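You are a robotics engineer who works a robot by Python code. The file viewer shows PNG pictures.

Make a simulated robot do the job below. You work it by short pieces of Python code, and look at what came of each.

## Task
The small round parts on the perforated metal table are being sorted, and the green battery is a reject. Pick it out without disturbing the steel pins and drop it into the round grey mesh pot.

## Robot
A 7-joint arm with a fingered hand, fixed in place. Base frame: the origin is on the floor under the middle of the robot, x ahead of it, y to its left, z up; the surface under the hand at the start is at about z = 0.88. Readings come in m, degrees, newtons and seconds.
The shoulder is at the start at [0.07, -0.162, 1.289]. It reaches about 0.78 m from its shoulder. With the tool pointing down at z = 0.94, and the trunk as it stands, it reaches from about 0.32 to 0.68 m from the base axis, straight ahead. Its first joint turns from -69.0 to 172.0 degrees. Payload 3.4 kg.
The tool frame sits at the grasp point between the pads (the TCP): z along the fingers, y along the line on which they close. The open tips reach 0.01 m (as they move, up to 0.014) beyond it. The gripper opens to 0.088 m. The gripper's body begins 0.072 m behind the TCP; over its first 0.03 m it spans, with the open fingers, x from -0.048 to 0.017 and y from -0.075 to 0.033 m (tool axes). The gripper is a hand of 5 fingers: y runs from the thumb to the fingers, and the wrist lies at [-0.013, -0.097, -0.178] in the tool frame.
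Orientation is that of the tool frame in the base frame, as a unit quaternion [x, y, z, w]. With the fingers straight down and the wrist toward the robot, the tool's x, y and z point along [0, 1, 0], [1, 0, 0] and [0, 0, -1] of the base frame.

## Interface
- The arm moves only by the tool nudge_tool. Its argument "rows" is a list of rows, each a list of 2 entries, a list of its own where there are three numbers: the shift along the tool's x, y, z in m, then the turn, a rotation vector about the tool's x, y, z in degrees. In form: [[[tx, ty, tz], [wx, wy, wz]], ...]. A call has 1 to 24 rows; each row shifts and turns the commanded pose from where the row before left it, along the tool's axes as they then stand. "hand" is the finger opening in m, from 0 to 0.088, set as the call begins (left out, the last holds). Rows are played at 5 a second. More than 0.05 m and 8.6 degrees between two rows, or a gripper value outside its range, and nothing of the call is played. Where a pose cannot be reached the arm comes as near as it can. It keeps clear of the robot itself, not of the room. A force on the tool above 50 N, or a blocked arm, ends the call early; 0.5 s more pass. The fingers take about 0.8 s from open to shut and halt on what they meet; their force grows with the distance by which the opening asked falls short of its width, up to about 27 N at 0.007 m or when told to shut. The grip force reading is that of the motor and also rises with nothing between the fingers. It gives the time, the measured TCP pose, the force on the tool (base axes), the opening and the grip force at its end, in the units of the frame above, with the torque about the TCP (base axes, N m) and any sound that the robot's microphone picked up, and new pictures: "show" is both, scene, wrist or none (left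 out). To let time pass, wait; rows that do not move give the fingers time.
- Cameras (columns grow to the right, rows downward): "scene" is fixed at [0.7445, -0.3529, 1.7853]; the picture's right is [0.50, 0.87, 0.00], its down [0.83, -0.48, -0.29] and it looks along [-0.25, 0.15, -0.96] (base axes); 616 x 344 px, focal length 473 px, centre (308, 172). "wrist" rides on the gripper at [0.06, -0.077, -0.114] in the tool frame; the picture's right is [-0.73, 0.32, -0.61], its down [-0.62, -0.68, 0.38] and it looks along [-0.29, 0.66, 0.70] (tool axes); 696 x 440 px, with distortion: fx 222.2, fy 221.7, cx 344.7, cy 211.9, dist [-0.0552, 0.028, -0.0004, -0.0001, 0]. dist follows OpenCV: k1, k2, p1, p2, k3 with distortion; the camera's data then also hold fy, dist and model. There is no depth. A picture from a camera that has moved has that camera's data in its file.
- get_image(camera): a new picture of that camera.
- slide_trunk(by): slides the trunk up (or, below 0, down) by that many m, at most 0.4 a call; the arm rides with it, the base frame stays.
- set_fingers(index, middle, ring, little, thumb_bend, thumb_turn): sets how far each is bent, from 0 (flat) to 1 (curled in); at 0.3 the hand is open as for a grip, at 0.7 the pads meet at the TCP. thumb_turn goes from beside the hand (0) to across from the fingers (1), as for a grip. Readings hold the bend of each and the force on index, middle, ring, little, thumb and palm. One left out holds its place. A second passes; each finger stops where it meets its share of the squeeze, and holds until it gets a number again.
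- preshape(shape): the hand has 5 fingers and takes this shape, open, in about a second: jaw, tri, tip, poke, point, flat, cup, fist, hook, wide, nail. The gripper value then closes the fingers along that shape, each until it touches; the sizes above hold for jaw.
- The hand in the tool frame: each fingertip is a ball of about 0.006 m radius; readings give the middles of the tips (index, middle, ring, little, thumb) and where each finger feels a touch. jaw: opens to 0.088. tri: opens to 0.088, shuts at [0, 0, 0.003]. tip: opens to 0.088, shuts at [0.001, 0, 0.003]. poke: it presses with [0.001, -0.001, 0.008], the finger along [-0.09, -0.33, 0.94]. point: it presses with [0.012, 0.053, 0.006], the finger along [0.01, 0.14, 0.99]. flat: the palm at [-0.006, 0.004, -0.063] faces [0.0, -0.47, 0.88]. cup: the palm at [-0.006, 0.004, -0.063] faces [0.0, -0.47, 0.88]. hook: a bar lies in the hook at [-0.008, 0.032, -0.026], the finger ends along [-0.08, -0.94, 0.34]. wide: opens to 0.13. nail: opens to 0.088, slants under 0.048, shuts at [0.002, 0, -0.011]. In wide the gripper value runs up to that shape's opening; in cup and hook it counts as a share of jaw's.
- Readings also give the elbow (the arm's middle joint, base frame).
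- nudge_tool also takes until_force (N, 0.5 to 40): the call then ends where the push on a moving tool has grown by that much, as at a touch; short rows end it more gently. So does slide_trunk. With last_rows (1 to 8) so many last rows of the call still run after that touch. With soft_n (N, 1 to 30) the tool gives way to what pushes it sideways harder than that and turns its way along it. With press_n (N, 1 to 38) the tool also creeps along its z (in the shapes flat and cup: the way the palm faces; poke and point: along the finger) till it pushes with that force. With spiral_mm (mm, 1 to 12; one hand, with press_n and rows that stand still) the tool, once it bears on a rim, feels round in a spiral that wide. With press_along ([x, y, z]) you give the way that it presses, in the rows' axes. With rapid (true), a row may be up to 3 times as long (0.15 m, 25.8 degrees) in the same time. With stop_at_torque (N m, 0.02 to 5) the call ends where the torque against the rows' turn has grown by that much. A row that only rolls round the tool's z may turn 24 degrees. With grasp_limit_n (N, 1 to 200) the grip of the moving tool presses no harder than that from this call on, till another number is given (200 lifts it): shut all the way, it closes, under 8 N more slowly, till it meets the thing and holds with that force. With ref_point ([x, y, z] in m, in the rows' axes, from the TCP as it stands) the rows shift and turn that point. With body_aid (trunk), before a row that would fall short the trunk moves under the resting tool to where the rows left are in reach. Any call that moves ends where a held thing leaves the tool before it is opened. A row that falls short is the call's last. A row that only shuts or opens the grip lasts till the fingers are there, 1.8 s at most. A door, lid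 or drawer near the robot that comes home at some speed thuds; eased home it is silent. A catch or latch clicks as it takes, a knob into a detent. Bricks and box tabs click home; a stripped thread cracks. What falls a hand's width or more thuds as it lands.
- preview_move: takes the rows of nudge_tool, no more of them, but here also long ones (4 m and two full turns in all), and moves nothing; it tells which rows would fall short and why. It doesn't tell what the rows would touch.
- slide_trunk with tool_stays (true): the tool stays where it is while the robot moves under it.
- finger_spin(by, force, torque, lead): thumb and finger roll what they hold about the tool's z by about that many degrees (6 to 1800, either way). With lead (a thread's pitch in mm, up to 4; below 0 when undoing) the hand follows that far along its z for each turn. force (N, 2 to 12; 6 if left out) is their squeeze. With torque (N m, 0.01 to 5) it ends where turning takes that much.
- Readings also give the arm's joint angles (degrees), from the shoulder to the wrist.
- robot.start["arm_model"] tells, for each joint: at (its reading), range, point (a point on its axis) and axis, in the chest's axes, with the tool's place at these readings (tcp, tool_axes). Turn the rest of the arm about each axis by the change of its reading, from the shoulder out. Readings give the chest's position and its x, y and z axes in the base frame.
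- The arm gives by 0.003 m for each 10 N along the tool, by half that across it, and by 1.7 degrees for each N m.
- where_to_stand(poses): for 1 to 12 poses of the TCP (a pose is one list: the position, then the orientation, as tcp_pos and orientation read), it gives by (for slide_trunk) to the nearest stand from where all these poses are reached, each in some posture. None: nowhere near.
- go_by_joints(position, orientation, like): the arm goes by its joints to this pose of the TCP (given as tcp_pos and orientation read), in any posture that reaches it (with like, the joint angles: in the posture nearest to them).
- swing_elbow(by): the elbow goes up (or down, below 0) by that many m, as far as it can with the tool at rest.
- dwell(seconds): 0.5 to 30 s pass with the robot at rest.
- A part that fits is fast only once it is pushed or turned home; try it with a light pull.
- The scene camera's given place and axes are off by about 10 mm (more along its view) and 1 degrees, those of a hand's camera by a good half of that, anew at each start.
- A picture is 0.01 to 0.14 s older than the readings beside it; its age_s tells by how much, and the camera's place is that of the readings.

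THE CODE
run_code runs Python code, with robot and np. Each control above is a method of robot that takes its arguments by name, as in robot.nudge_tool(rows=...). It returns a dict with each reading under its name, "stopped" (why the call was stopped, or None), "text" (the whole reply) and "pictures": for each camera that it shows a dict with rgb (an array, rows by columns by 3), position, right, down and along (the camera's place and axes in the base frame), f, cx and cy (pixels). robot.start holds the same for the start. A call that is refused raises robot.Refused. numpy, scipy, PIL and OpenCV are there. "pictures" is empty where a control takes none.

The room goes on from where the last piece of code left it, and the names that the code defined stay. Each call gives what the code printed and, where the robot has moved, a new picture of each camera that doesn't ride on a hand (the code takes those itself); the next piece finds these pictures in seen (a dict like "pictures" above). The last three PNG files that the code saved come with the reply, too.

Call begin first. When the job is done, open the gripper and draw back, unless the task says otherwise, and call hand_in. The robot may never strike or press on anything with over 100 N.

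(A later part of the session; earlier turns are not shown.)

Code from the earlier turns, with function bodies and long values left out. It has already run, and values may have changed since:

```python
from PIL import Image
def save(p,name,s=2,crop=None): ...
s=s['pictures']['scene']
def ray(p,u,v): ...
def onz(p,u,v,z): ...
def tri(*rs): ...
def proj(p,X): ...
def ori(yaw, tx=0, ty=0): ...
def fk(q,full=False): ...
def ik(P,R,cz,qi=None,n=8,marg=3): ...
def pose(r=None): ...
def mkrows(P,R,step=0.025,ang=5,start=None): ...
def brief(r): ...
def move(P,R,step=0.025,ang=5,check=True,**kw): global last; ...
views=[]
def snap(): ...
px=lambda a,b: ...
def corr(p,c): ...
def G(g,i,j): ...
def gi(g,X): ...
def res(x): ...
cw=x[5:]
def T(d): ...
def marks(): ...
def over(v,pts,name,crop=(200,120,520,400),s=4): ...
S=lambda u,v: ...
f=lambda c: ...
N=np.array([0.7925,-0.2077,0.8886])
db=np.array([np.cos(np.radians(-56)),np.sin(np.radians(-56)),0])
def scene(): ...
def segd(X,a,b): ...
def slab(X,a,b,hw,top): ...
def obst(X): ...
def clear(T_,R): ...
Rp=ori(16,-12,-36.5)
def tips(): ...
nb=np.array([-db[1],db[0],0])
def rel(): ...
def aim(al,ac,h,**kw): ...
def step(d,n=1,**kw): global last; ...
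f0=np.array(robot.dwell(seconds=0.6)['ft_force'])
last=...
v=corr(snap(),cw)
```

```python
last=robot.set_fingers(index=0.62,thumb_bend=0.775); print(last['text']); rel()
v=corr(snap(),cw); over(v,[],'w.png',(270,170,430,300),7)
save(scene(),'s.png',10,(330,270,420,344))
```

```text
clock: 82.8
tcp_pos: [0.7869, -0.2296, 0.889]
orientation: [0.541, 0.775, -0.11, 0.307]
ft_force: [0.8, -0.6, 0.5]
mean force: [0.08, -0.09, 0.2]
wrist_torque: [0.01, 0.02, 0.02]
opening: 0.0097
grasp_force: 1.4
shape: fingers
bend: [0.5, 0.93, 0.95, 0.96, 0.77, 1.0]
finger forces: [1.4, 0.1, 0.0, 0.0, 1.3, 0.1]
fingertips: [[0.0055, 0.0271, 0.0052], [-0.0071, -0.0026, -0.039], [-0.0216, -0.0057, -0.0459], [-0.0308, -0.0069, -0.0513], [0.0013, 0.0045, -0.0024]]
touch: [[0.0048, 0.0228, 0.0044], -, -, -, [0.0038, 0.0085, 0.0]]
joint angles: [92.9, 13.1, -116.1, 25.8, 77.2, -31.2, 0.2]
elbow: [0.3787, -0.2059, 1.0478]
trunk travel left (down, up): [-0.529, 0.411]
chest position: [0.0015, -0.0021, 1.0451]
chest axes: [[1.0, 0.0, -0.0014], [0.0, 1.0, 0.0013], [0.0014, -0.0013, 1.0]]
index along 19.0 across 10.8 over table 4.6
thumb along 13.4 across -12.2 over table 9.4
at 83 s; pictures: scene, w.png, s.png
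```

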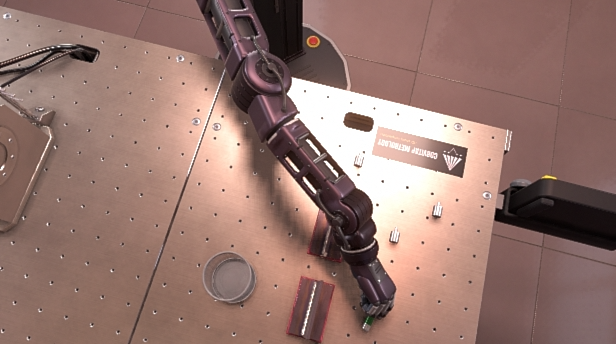

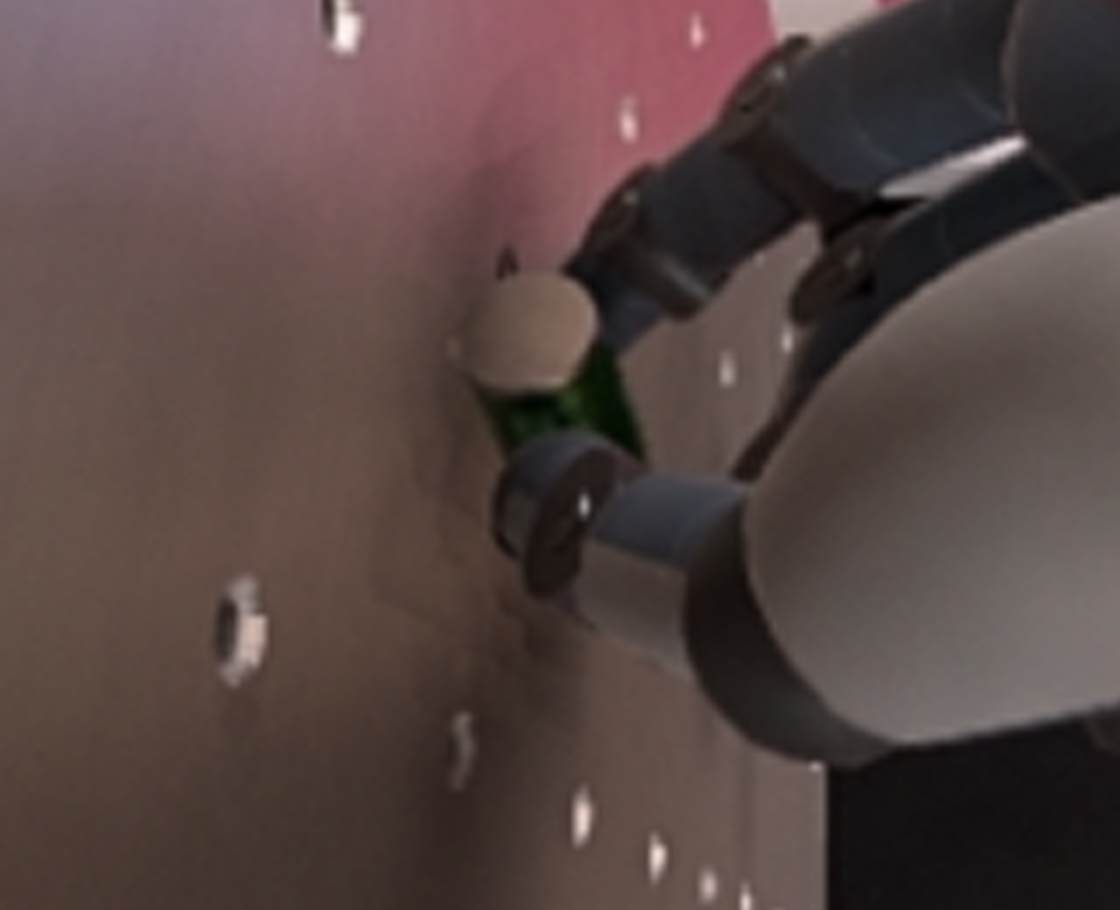

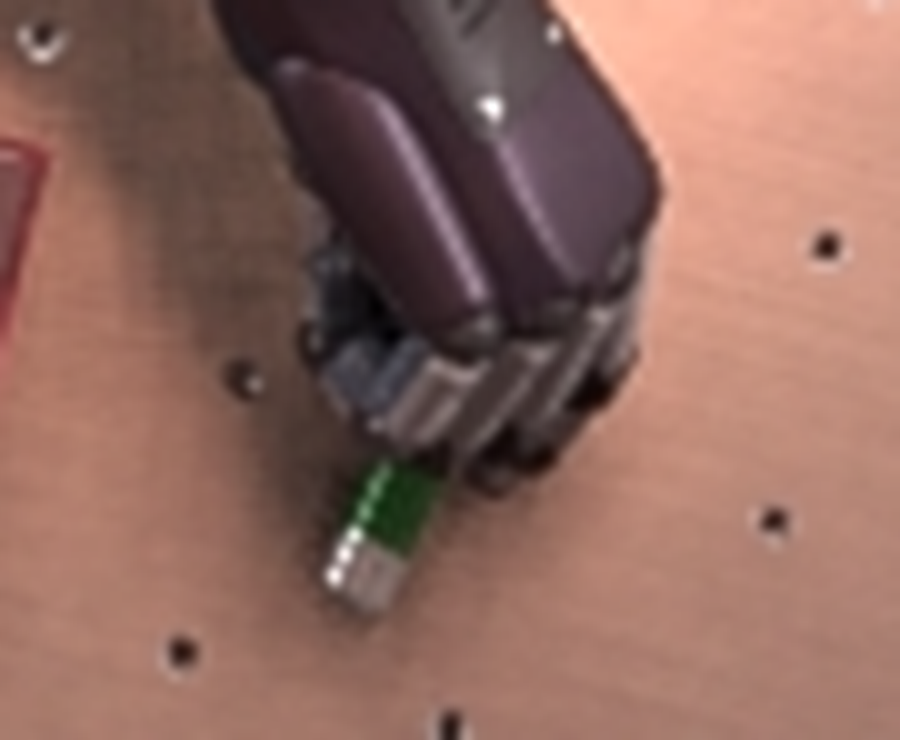

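```python
step([-0.0012,0.001,0.002],3,grasp_limit_n=12); last=robot.dwell(seconds=1); print(last['text']); rel()
v=corr(snap(),cw); over(v,[],'w.png',(270,170,430,300),7)
save(scene(),'s.png',10,(330,270,420,344))
```

```text
clock: 84.8
tcp_pos: [0.7834, -0.2268, 0.8956]
orientation: [0.545, 0.773, -0.111, 0.306]
ft_force: [-0.2, 0.4, -1.3]
mean force: [0.04, 0.1, -0.11]
wrist_torque: [0.01, 0.04, -0.01]
opening: 0.0076
grasp_force: 4.4
shape: fingers
bend: [0.51, 0.93, 0.95, 0.96, 0.76, 1.0]
finger forces: [4.1, 0.0, 0.0, 0.0, 4.5, 0.0]
fingertips: [[0.0063, 0.0265, 0.0036], [-0.0071, -0.0026, -0.039], [-0.0216, -0.0057, -0.0459], [-0.0308, -0.0069, -0.0513], [0.0023, 0.0047, -0.0026]]
touch: [[0.0054, 0.0218, 0.0047], -, -, -, [0.0037, 0.0088, -0.0008]]
joint angles: [95.0, 14.8, -117.9, 31.2, 73.8, -32.6, 6.2]
elbow: [0.3764, -0.2177, 1.0582]
trunk travel left (down, up): [-0.529, 0.411]
chest position: [0.0016, -0.0021, 1.0451]
chest axes: [[1.0, 0.0, -0.0015], [0.0, 1.0, 0.0014], [0.0015, -0.0014, 1.0]]
index along 13.2 across 9.0 over table 11.9
thumb along 8.3 across -13.1 over table 15.6
at 85 s; pictures: scene, w.png, s.png
```

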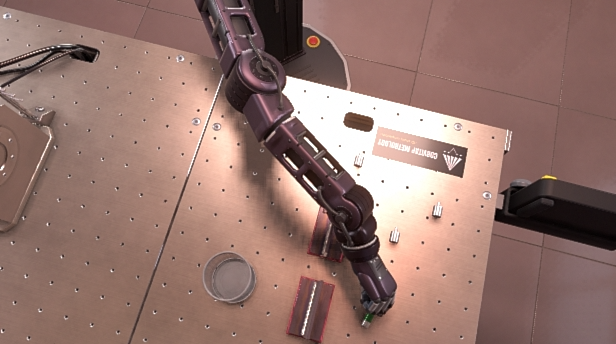

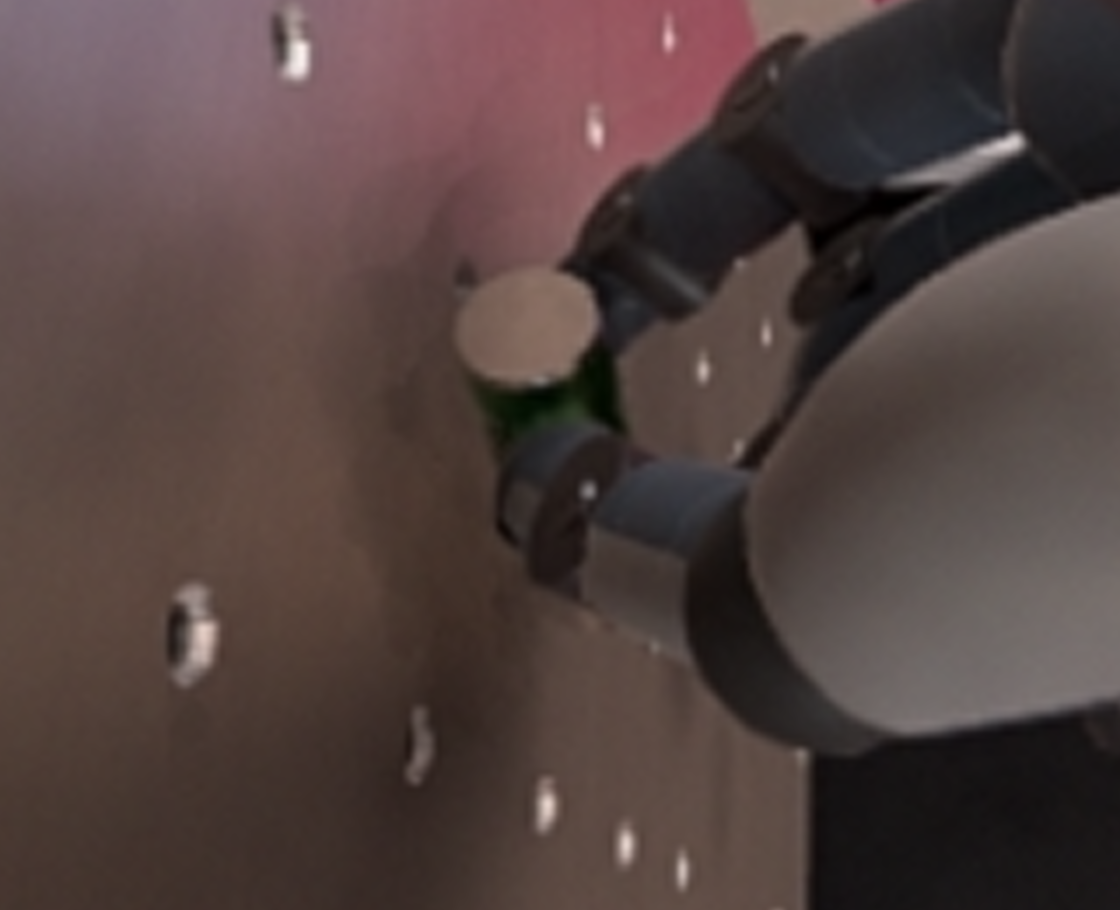

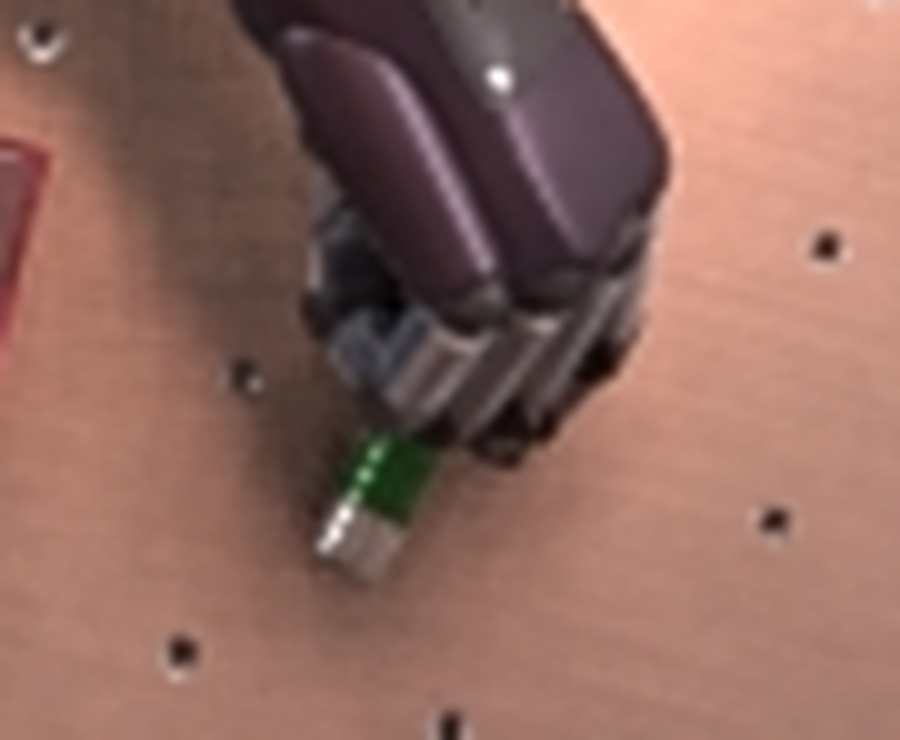

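```python
step([-0.001,0.0007,0.005],4); print(last['stopped'],last['finger forces'],last['touch'])
a=snap()
last=robot.dwell(seconds=5); print(last['tcp_pos'],last['finger forces'],last['touch'],last['fingertips'][0],last['fingertips'][4])
b=snap()
im=np.hstack([p['rgb'][180:280,315:395] for p in (views[-3],a,b)])
Image.fromarray(im).resize((1680,700),Image.BICUBIC).save('w.png')
```

```text
None [4.3, 0.0, 0.0, 0.0, 4.5, 0.1] [[0.0064, 0.0225, 0.0051], None, None, None, [0.0039, 0.0083, -0.0004]]
[0.7797, -0.2245, 0.915] [4.3, 0.0, 0.0, 0.0, 4.6, 0.0] [[0.0055, 0.0218, 0.0049], None, None, None, [0.0038, 0.0088, 0.0]] [0.0063, 0.0265, 0.0036] [0.0023, 0.0047, -0.0026]
at 91 s; pictures: scene, w.png
```

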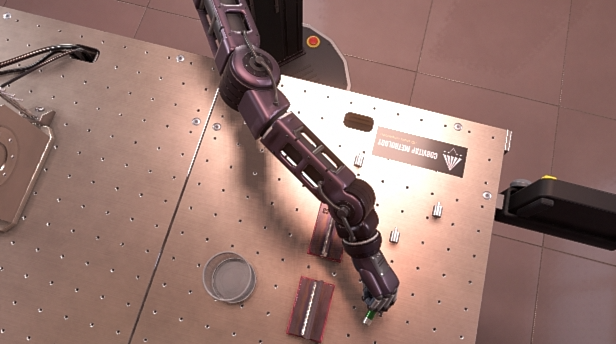

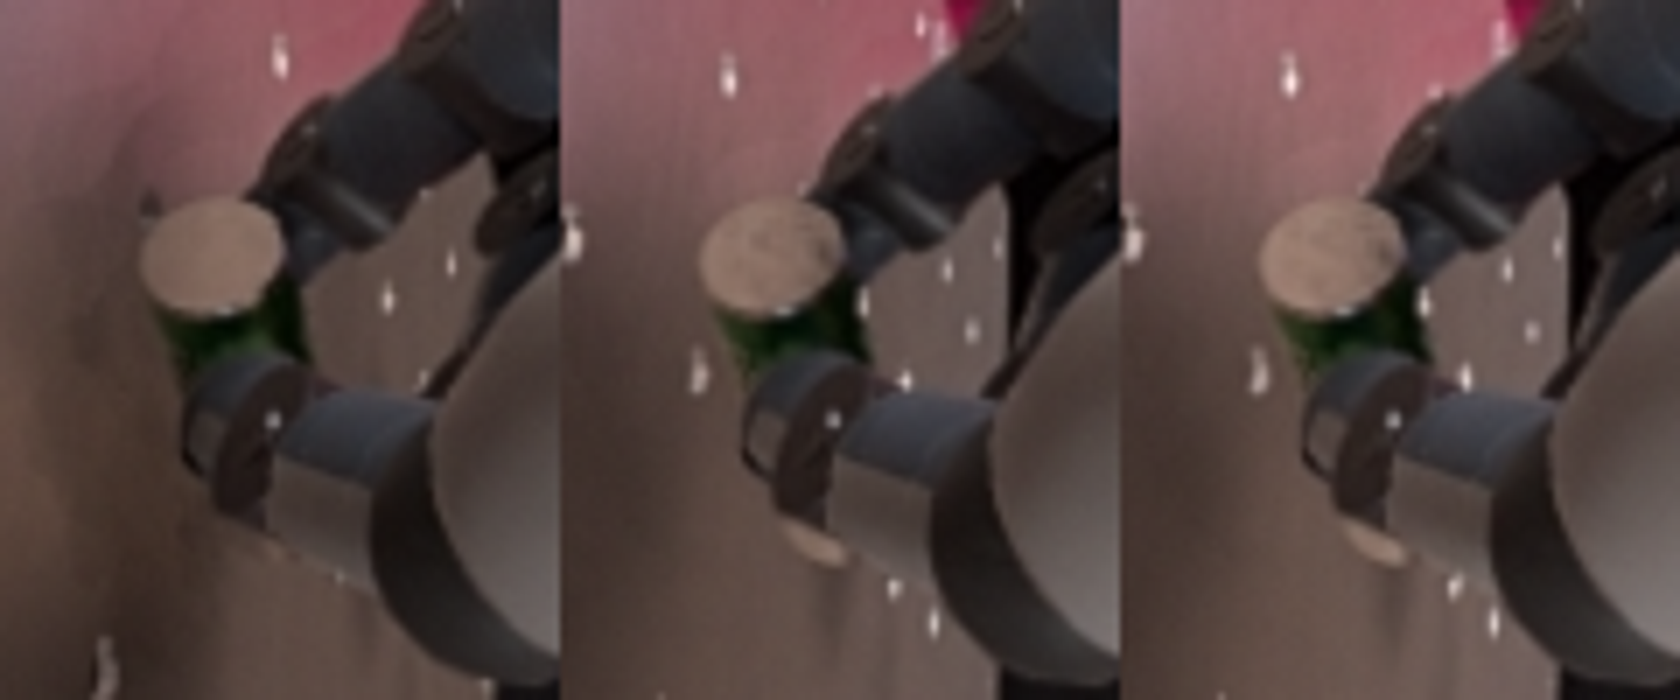

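```python
step([-0.003,0.002,0.008],4)
last=robot.slide_trunk(by=0.10); brief(last)
bdir=Rp.inv().apply([np.cos(np.radians(-59)),np.sin(np.radians(-59)),0]); bc=np.array([0.0047,0.0153,0.0015])+bdir*0.009; print(bdir,bc)
POT=np.array([0.6228,-0.4138,0.975]); Rd=ori(-5,0,-5)
Td=POT-Rd.apply(bc); Td[2]=1.035; print(Td)
if last['finger forces'][0]>2:
    move(Td,Rd,step=0.012,ang=2.5)
v=corr(snap(),cw)
def potmarks():
    p,R=pose()
    return [(POT+0.04*np.array([np.cos(t),np.sin(t),0]),0.0005,(255,0,0)) for t in np.linspace(0,6.28,25)]+[(p+R.apply(bc+bdir*t),0.007,(255,255,0)) for t in(-0.025,0.025)]
over(v,potmarks(),'w.png'); over(scene(),potmarks(),'s.png',(160,200,300,330),7)
```

```text
{'stopped': None, 'clock': 94.0, 'tcp_pos': [0.7685, -0.2153, 1.0451], 'orientation': [0.545, 0.773, -0.111, 0.306], 'ft_force': [-0.3, 0.8, -1.1], 'opening': 0.0075, 'grasp_force': 4.4, 'finger forces': [4.3, 0.1, 0.0, 0.0, 4.3, 0.1], 'joint angles': [103.8, 19.0, -119.5, 44.8, 70.6, -39.0, 13.2], 'elbow': [0.3659, -0.2387, 1.2004], 'chest position': [0.0016, -0.0011, 1.1408]}
[-0.7765  0.1337  0.6158] [-0.0023  0.0165  0.007 ]
[ 0.6066 -0.4095  1.035 ]
preview: every row is in reach
fingertips at the last pose, as now bent (base frame): [[0.632, -0.407, 1.032], [0.602, -0.413, 1.076], [0.598, -0.426, 1.084], [0.596, -0.436, 1.09], [0.611, -0.408, 1.038]]
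{'stopped': None, 'clock': 98.8, 'tcp_pos': [0.6047, -0.4098, 1.0362], 'orientation': [0.735, 0.677, -0.031, 0.031], 'ft_force': [-0.7, -0.2, 0.0], 'opening': 0.0075, 'grasp_force': 4.5, 'finger forces': [4.2, 0.1, 0.1, 0.0, 4.4, 0.1], 'joint angles': [113.9, 57.9, -115.3, 69.7, 88.3, -55.2, 16.7], 'elbow': [0.2458, -0.4082, 1.2073], 'chest position': [0.0012, -0.0043, 1.1444]}
err mm [-1.9 -0.3  1.2] deg [-0.23 -0.02 -0.29]
at 99 s; pictures: scene, w.png, s.png
```

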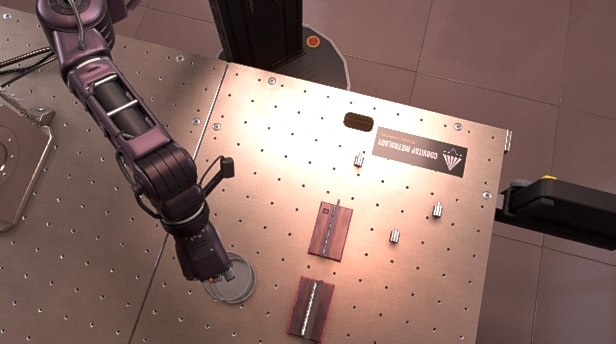

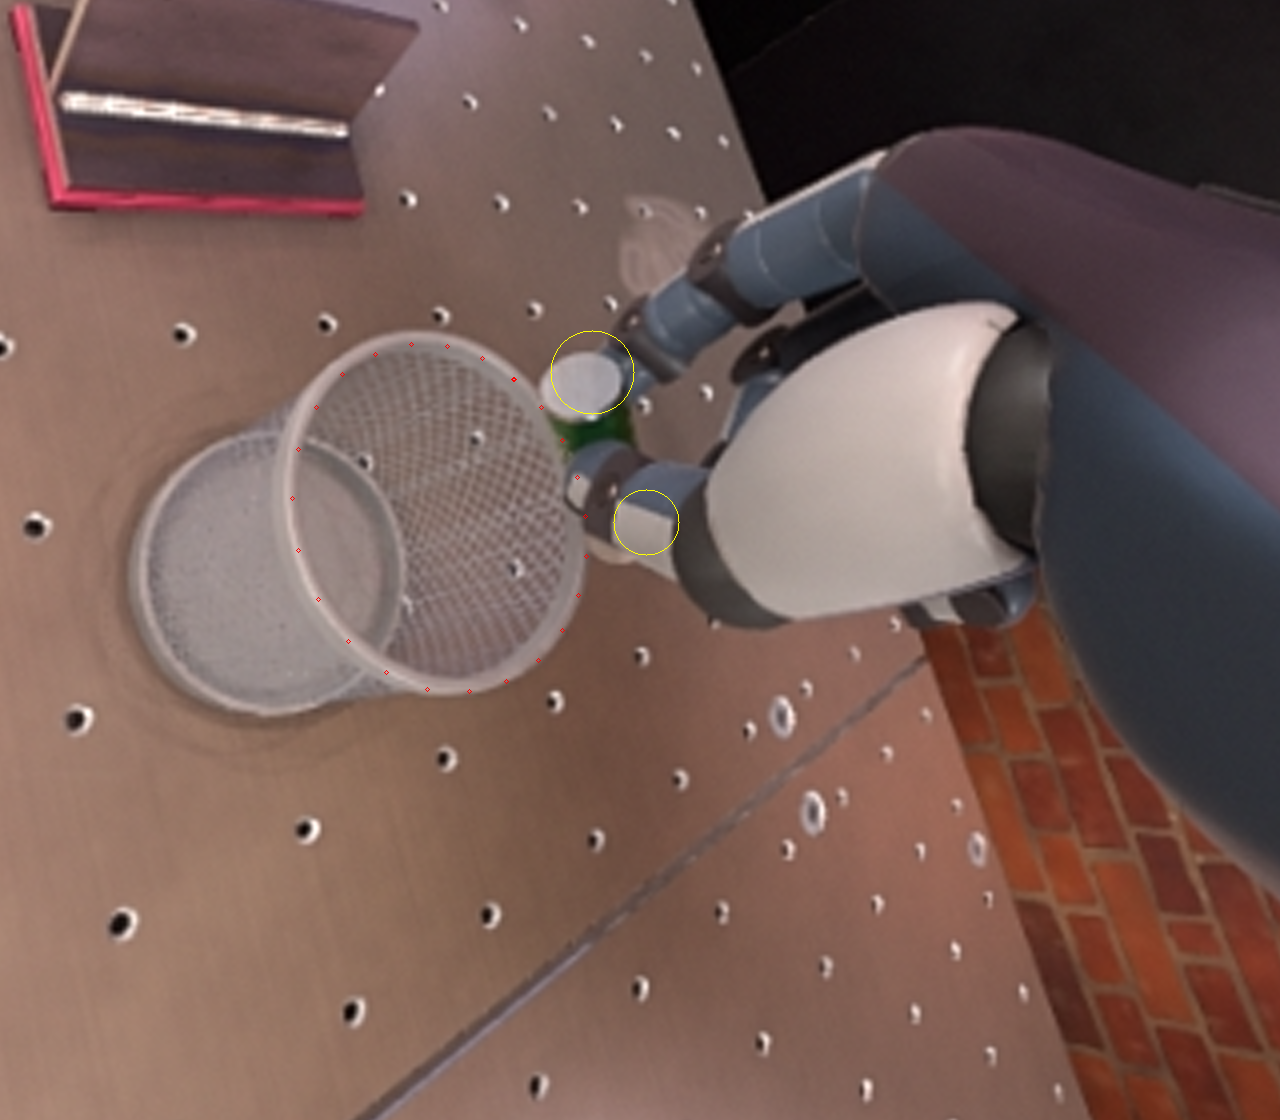

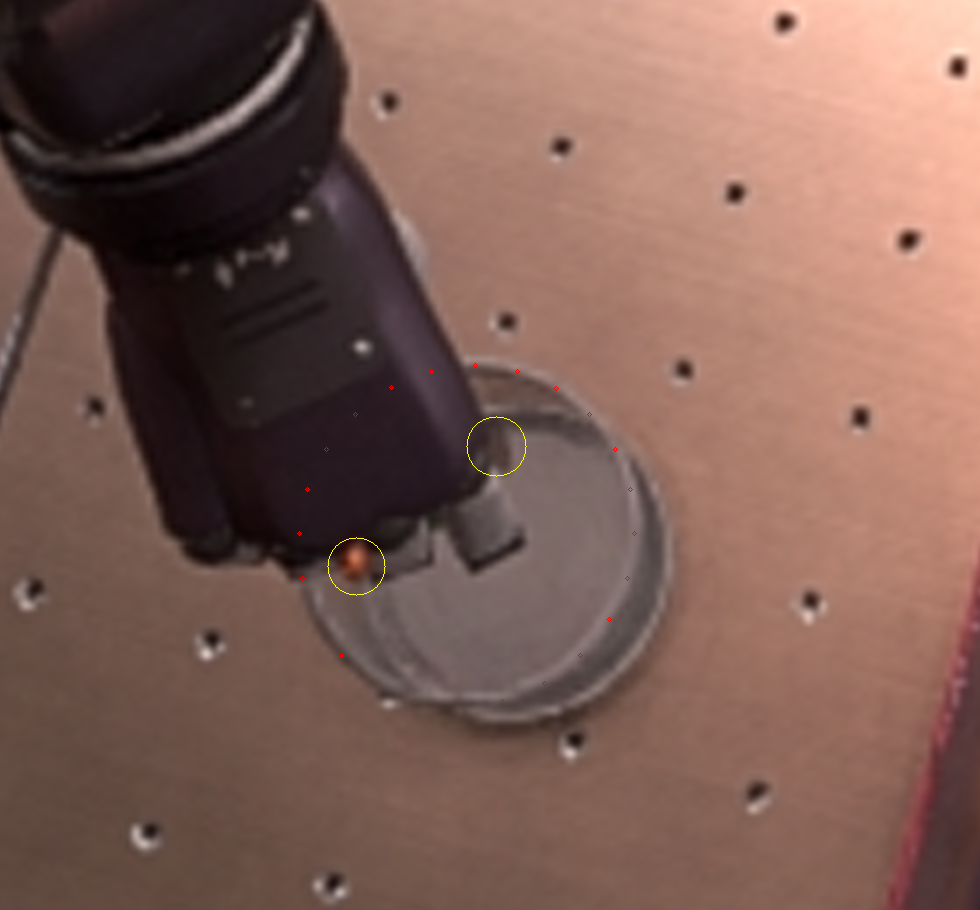

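```python
Td[2]=0.975
move(Td+[0.002,0,0],Rd,step=0.004,until_force=2.5)
v=corr(snap(),cw); over(v,potmarks(),'w.png')
```

```text
preview: every row is in reach
fingertips at the last pose, as now bent (base frame): [[0.636, -0.406, 0.971], [0.606, -0.413, 1.015], [0.602, -0.426, 1.023], [0.6, -0.435, 1.029], [0.615, -0.408, 0.977]]
{'stopped': None, 'clock': 102.7, 'tcp_pos': [0.6082, -0.4096, 0.9748], 'orientation': [0.737, 0.674, -0.033, 0.03], 'ft_force': [0.2, -0.6, 0.3], 'opening': 0.0073, 'grasp_force': 4.3, 'finger forces': [4.2, 0.0, 0.1, 0.0, 4.2, 0.0], 'joint angles': [107.0, 57.8, -117.1, 70.2, 85.4, -47.2, 20.6], 'elbow': [0.2542, -0.4131, 1.1874], 'chest position': [0.0004, -0.0025, 1.1445]}
err mm [-0.4 -0.1 -0.2] deg [ 0.03 -0.11  0.11]
at 103 s; pictures: scene, w.png
```

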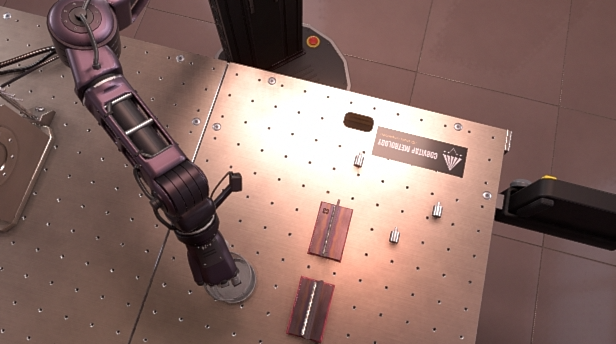

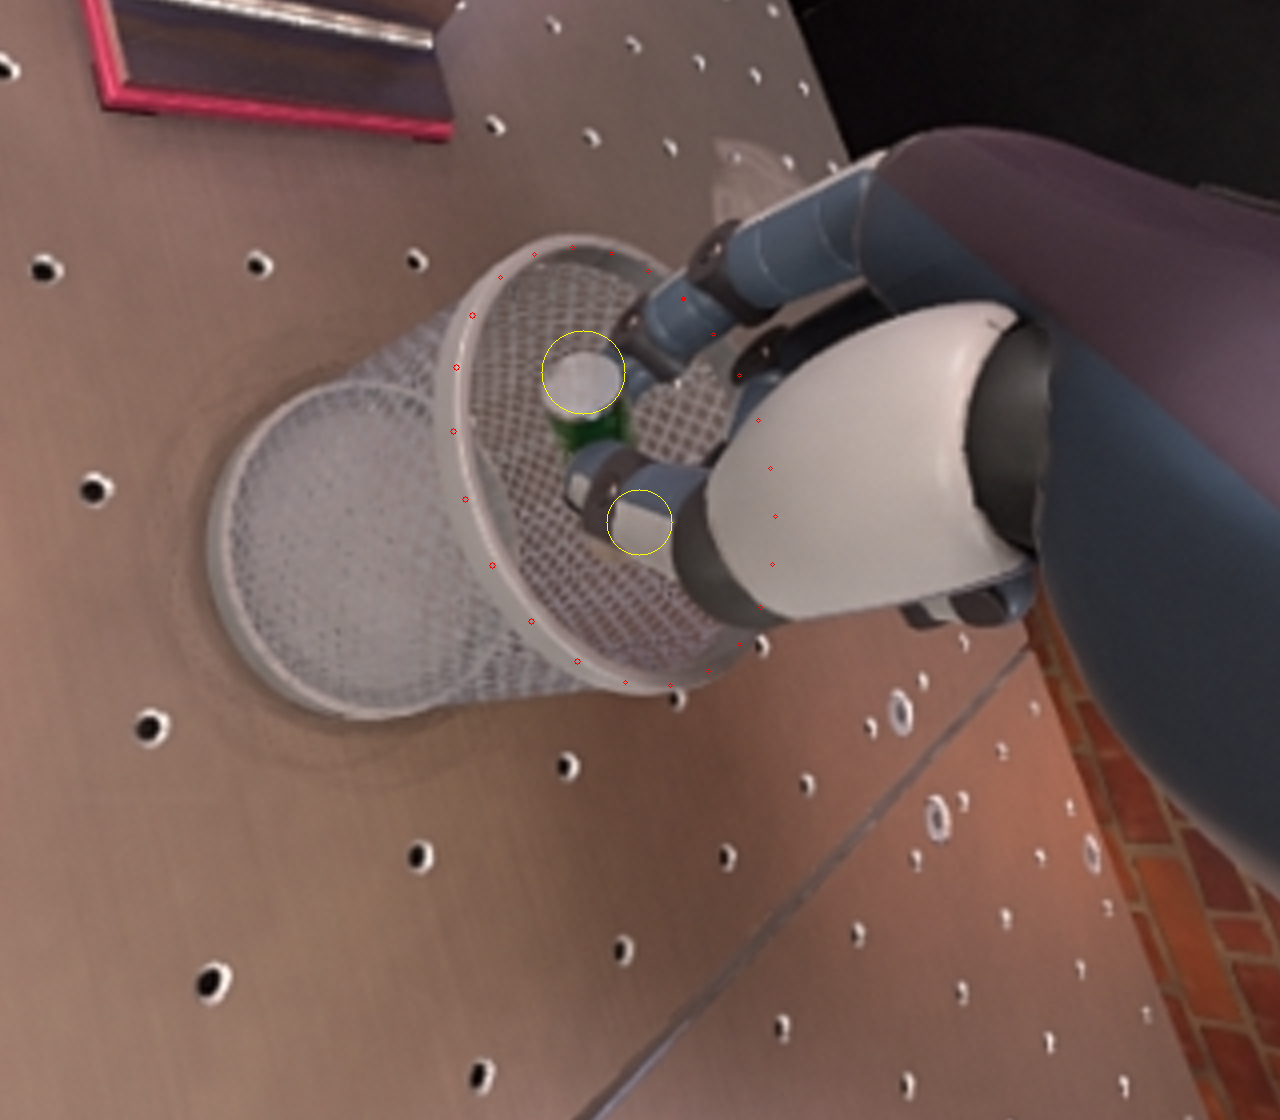

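```python
last=robot.set_fingers(index=0.42,thumb_bend=0.68); print(last['text'])
last=robot.dwell(seconds=1); brief(last)
v=corr(snap(),cw); over(v,[],'w.png')
```

```text
clock: 103.6
tcp_pos: [0.6083, -0.4095, 0.9751]
orientation: [0.737, 0.674, -0.033, 0.03]
ft_force: [0.3, -0.2, 0.1]
mean force: [0.3, -0.17, 0.22]
wrist_torque: [-0.01, 0.01, -0.01]
opening: 0.0297
grasp_force: 0.1
shape: fingers
bend: [0.42, 0.93, 0.95, 0.96, 0.68, 1.0]
finger forces: [0.0, 0.0, 0.0, 0.1, 0.0, 0.1]
fingertips: [[0.0048, 0.037, 0.0032], [-0.0071, -0.0026, -0.039], [-0.0216, -0.0057, -0.0459], [-0.0308, -0.0069, -0.0513], [-0.0009, -0.0079, 0.0019]]
joint angles: [107.0, 57.8, -117.1, 70.2, 85.4, -47.2, 20.7]
elbow: [0.2542, -0.4131, 1.1874]
trunk travel left (down, up): [-0.629, 0.311]
chest position: [0.0004, -0.0025, 1.1445]
chest axes: [[1.0, 0.0, -0.0008], [0.0, 1.0, 0.0023], [0.0008, -0.0023, 1.0]]
{'stopped': None, 'clock': 104.6, 'tcp_pos': [0.6083, -0.4095, 0.975], 'orientation': [0.737, 0.674, -0.033, 0.03], 'ft_force': [1.0, 0.1, 0.8], 'opening': 0.0313, 'grasp_force': 0.1, 'finger forces': [0.0, 0.0, 0.0, 0.1, 0.1, 0.0], 'joint angles': [107.0, 57.8, -117.1, 70.2, 85.4, -47.2, 20.7], 'elbow': [0.2542, -0.4131, 1.1874], 'chest position': [0.0004, -0.0025, 1.1445]}
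at 105 s; pictures: scene, w.png
```

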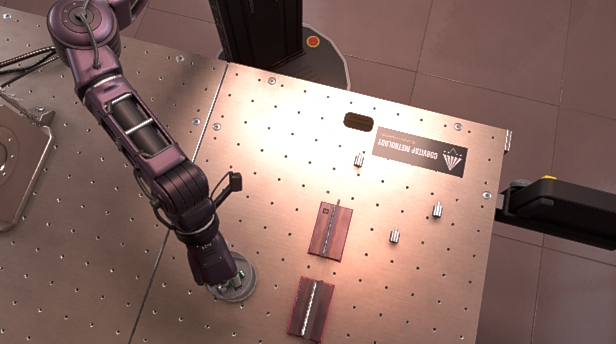

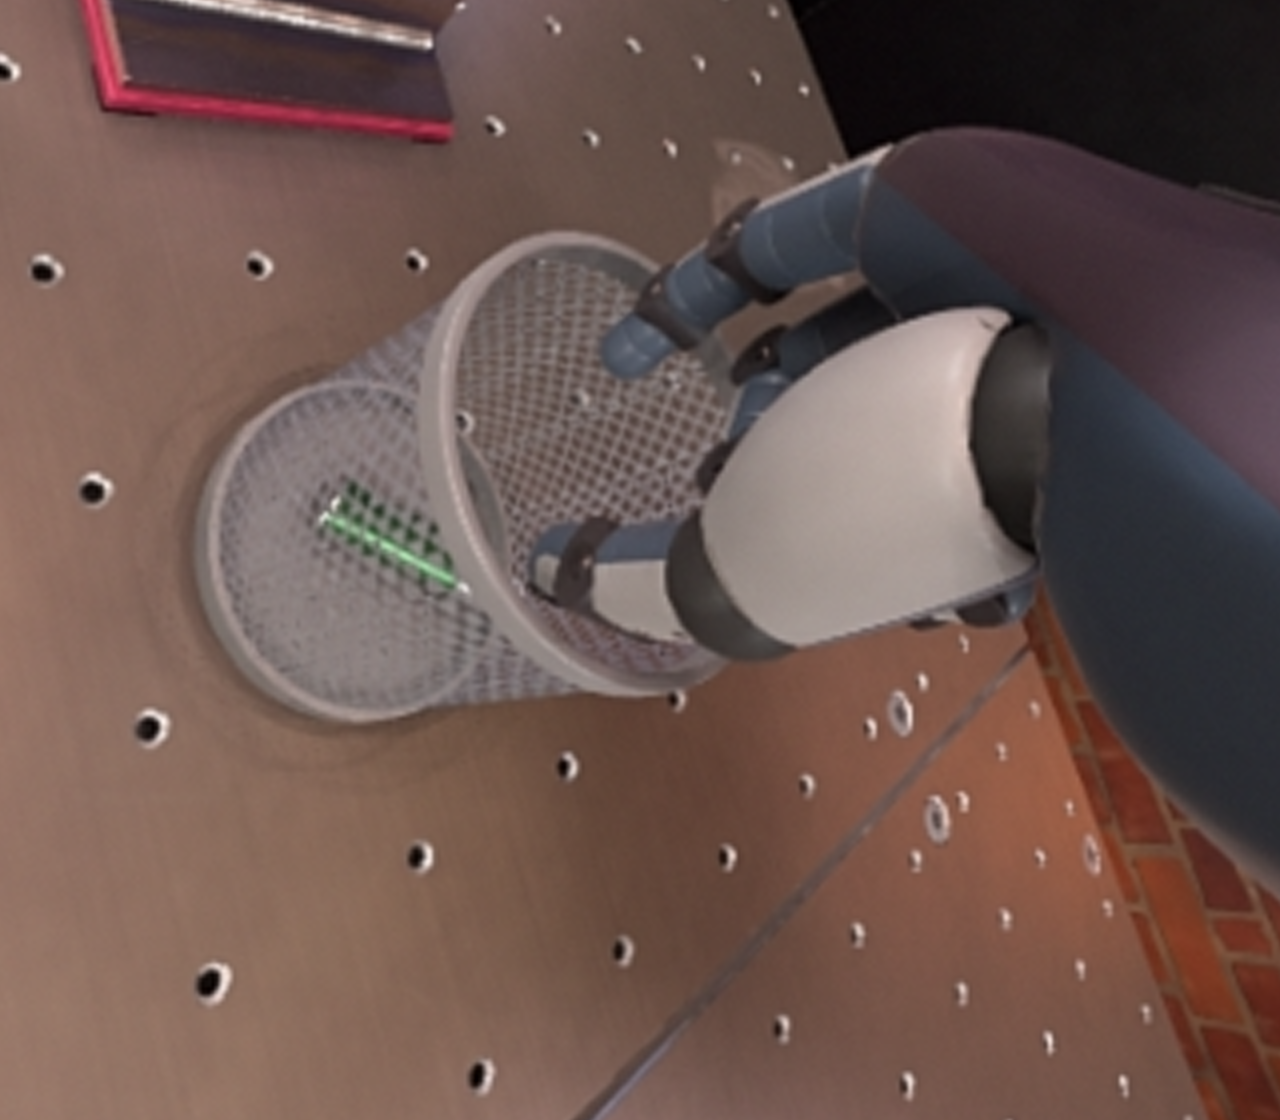

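```python
step([0,0,0.01],4)
last=robot.slide_trunk(by=0.14)
last=robot.preshape(shape='jaw')
move([0.46,-0.2,1.18],ori(0,0,0),hand=0.088)
last=robot.dwell(seconds=2)
e=scene()
im=np.hstack([s['rgb'][130:344,190:460],e['rgb'][130:344,190:460]])
Image.fromarray(im).resize((1620,642),Image.LANCZOS).save('s.png')
```

```text
preview: every row is in reach
fingertips at the last pose, as now bent (base frame): [[0.51, -0.193, 1.177], [0.508, -0.208, 1.175], [0.508, -0.222, 1.178], [0.505, -0.236, 1.193], [0.41, -0.198, 1.178]]
{'stopped': None, 'clock': 112.5, 'tcp_pos': [0.4596, -0.1991, 1.1818], 'orientation': [0.709, 0.705, 0.001, -0.002], 'ft_force': [0.0, 0.1, 0.5], 'opening': 0.0832, 'grasp_force': 0.1, 'finger forces': [0.0, 0.0, 0.1, 0.0, 0.0, 0.0], 'joint angles': [126.1, 62.2, -115.8, 127.6, 72.6, -69.7, 69.0], 'elbow': [0.2119, -0.4233, 1.371], 'chest position': [-0.0, -0.0032, 1.2841]}
err mm [-0.4  0.9  1.8] deg [0.08 0.24 0.32]
at 115 s; pictures: scene, s.png
```

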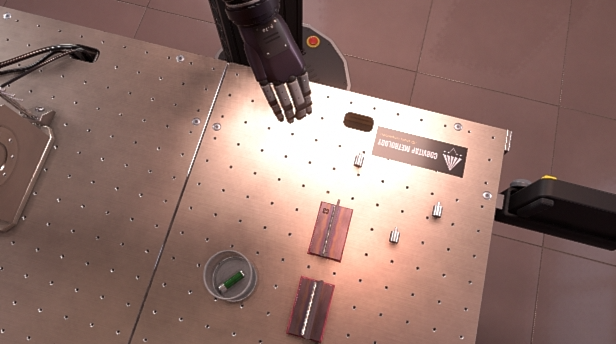

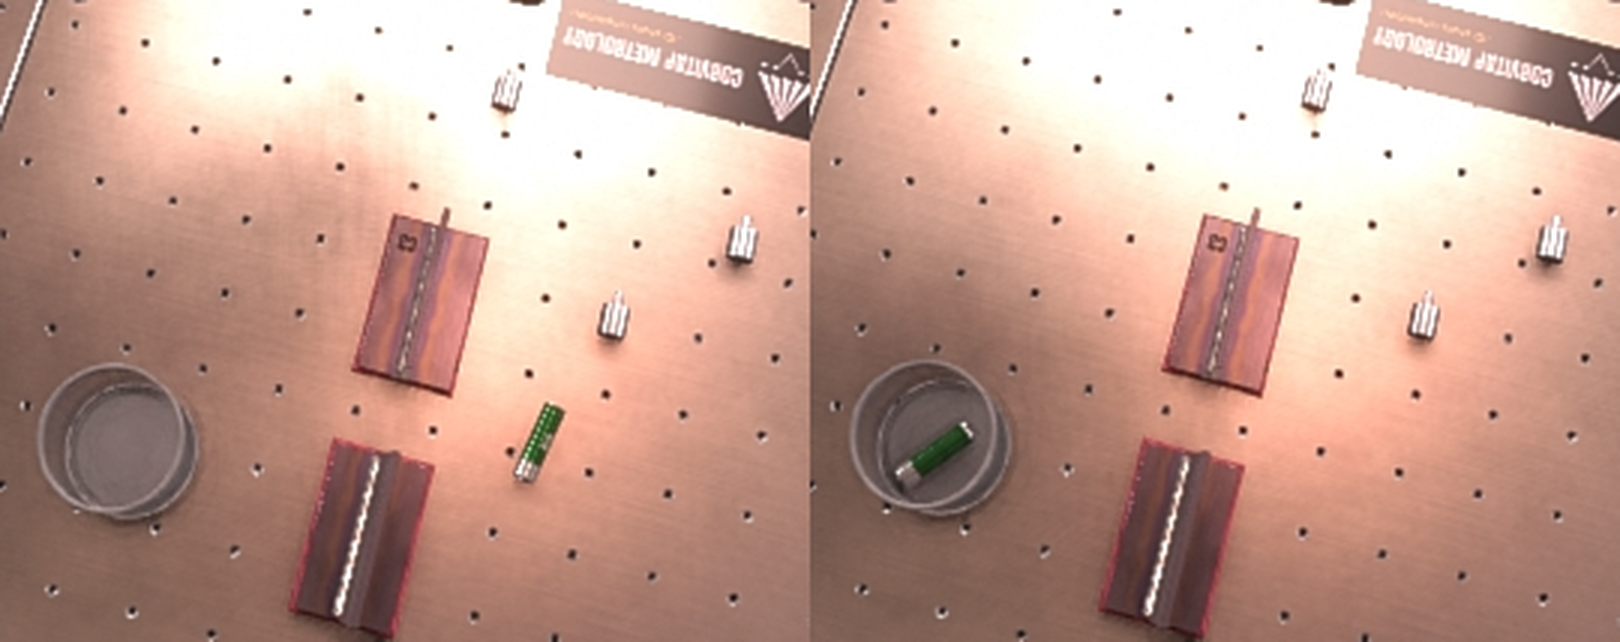

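Request:
hand_in()

```text
Handed in.
```

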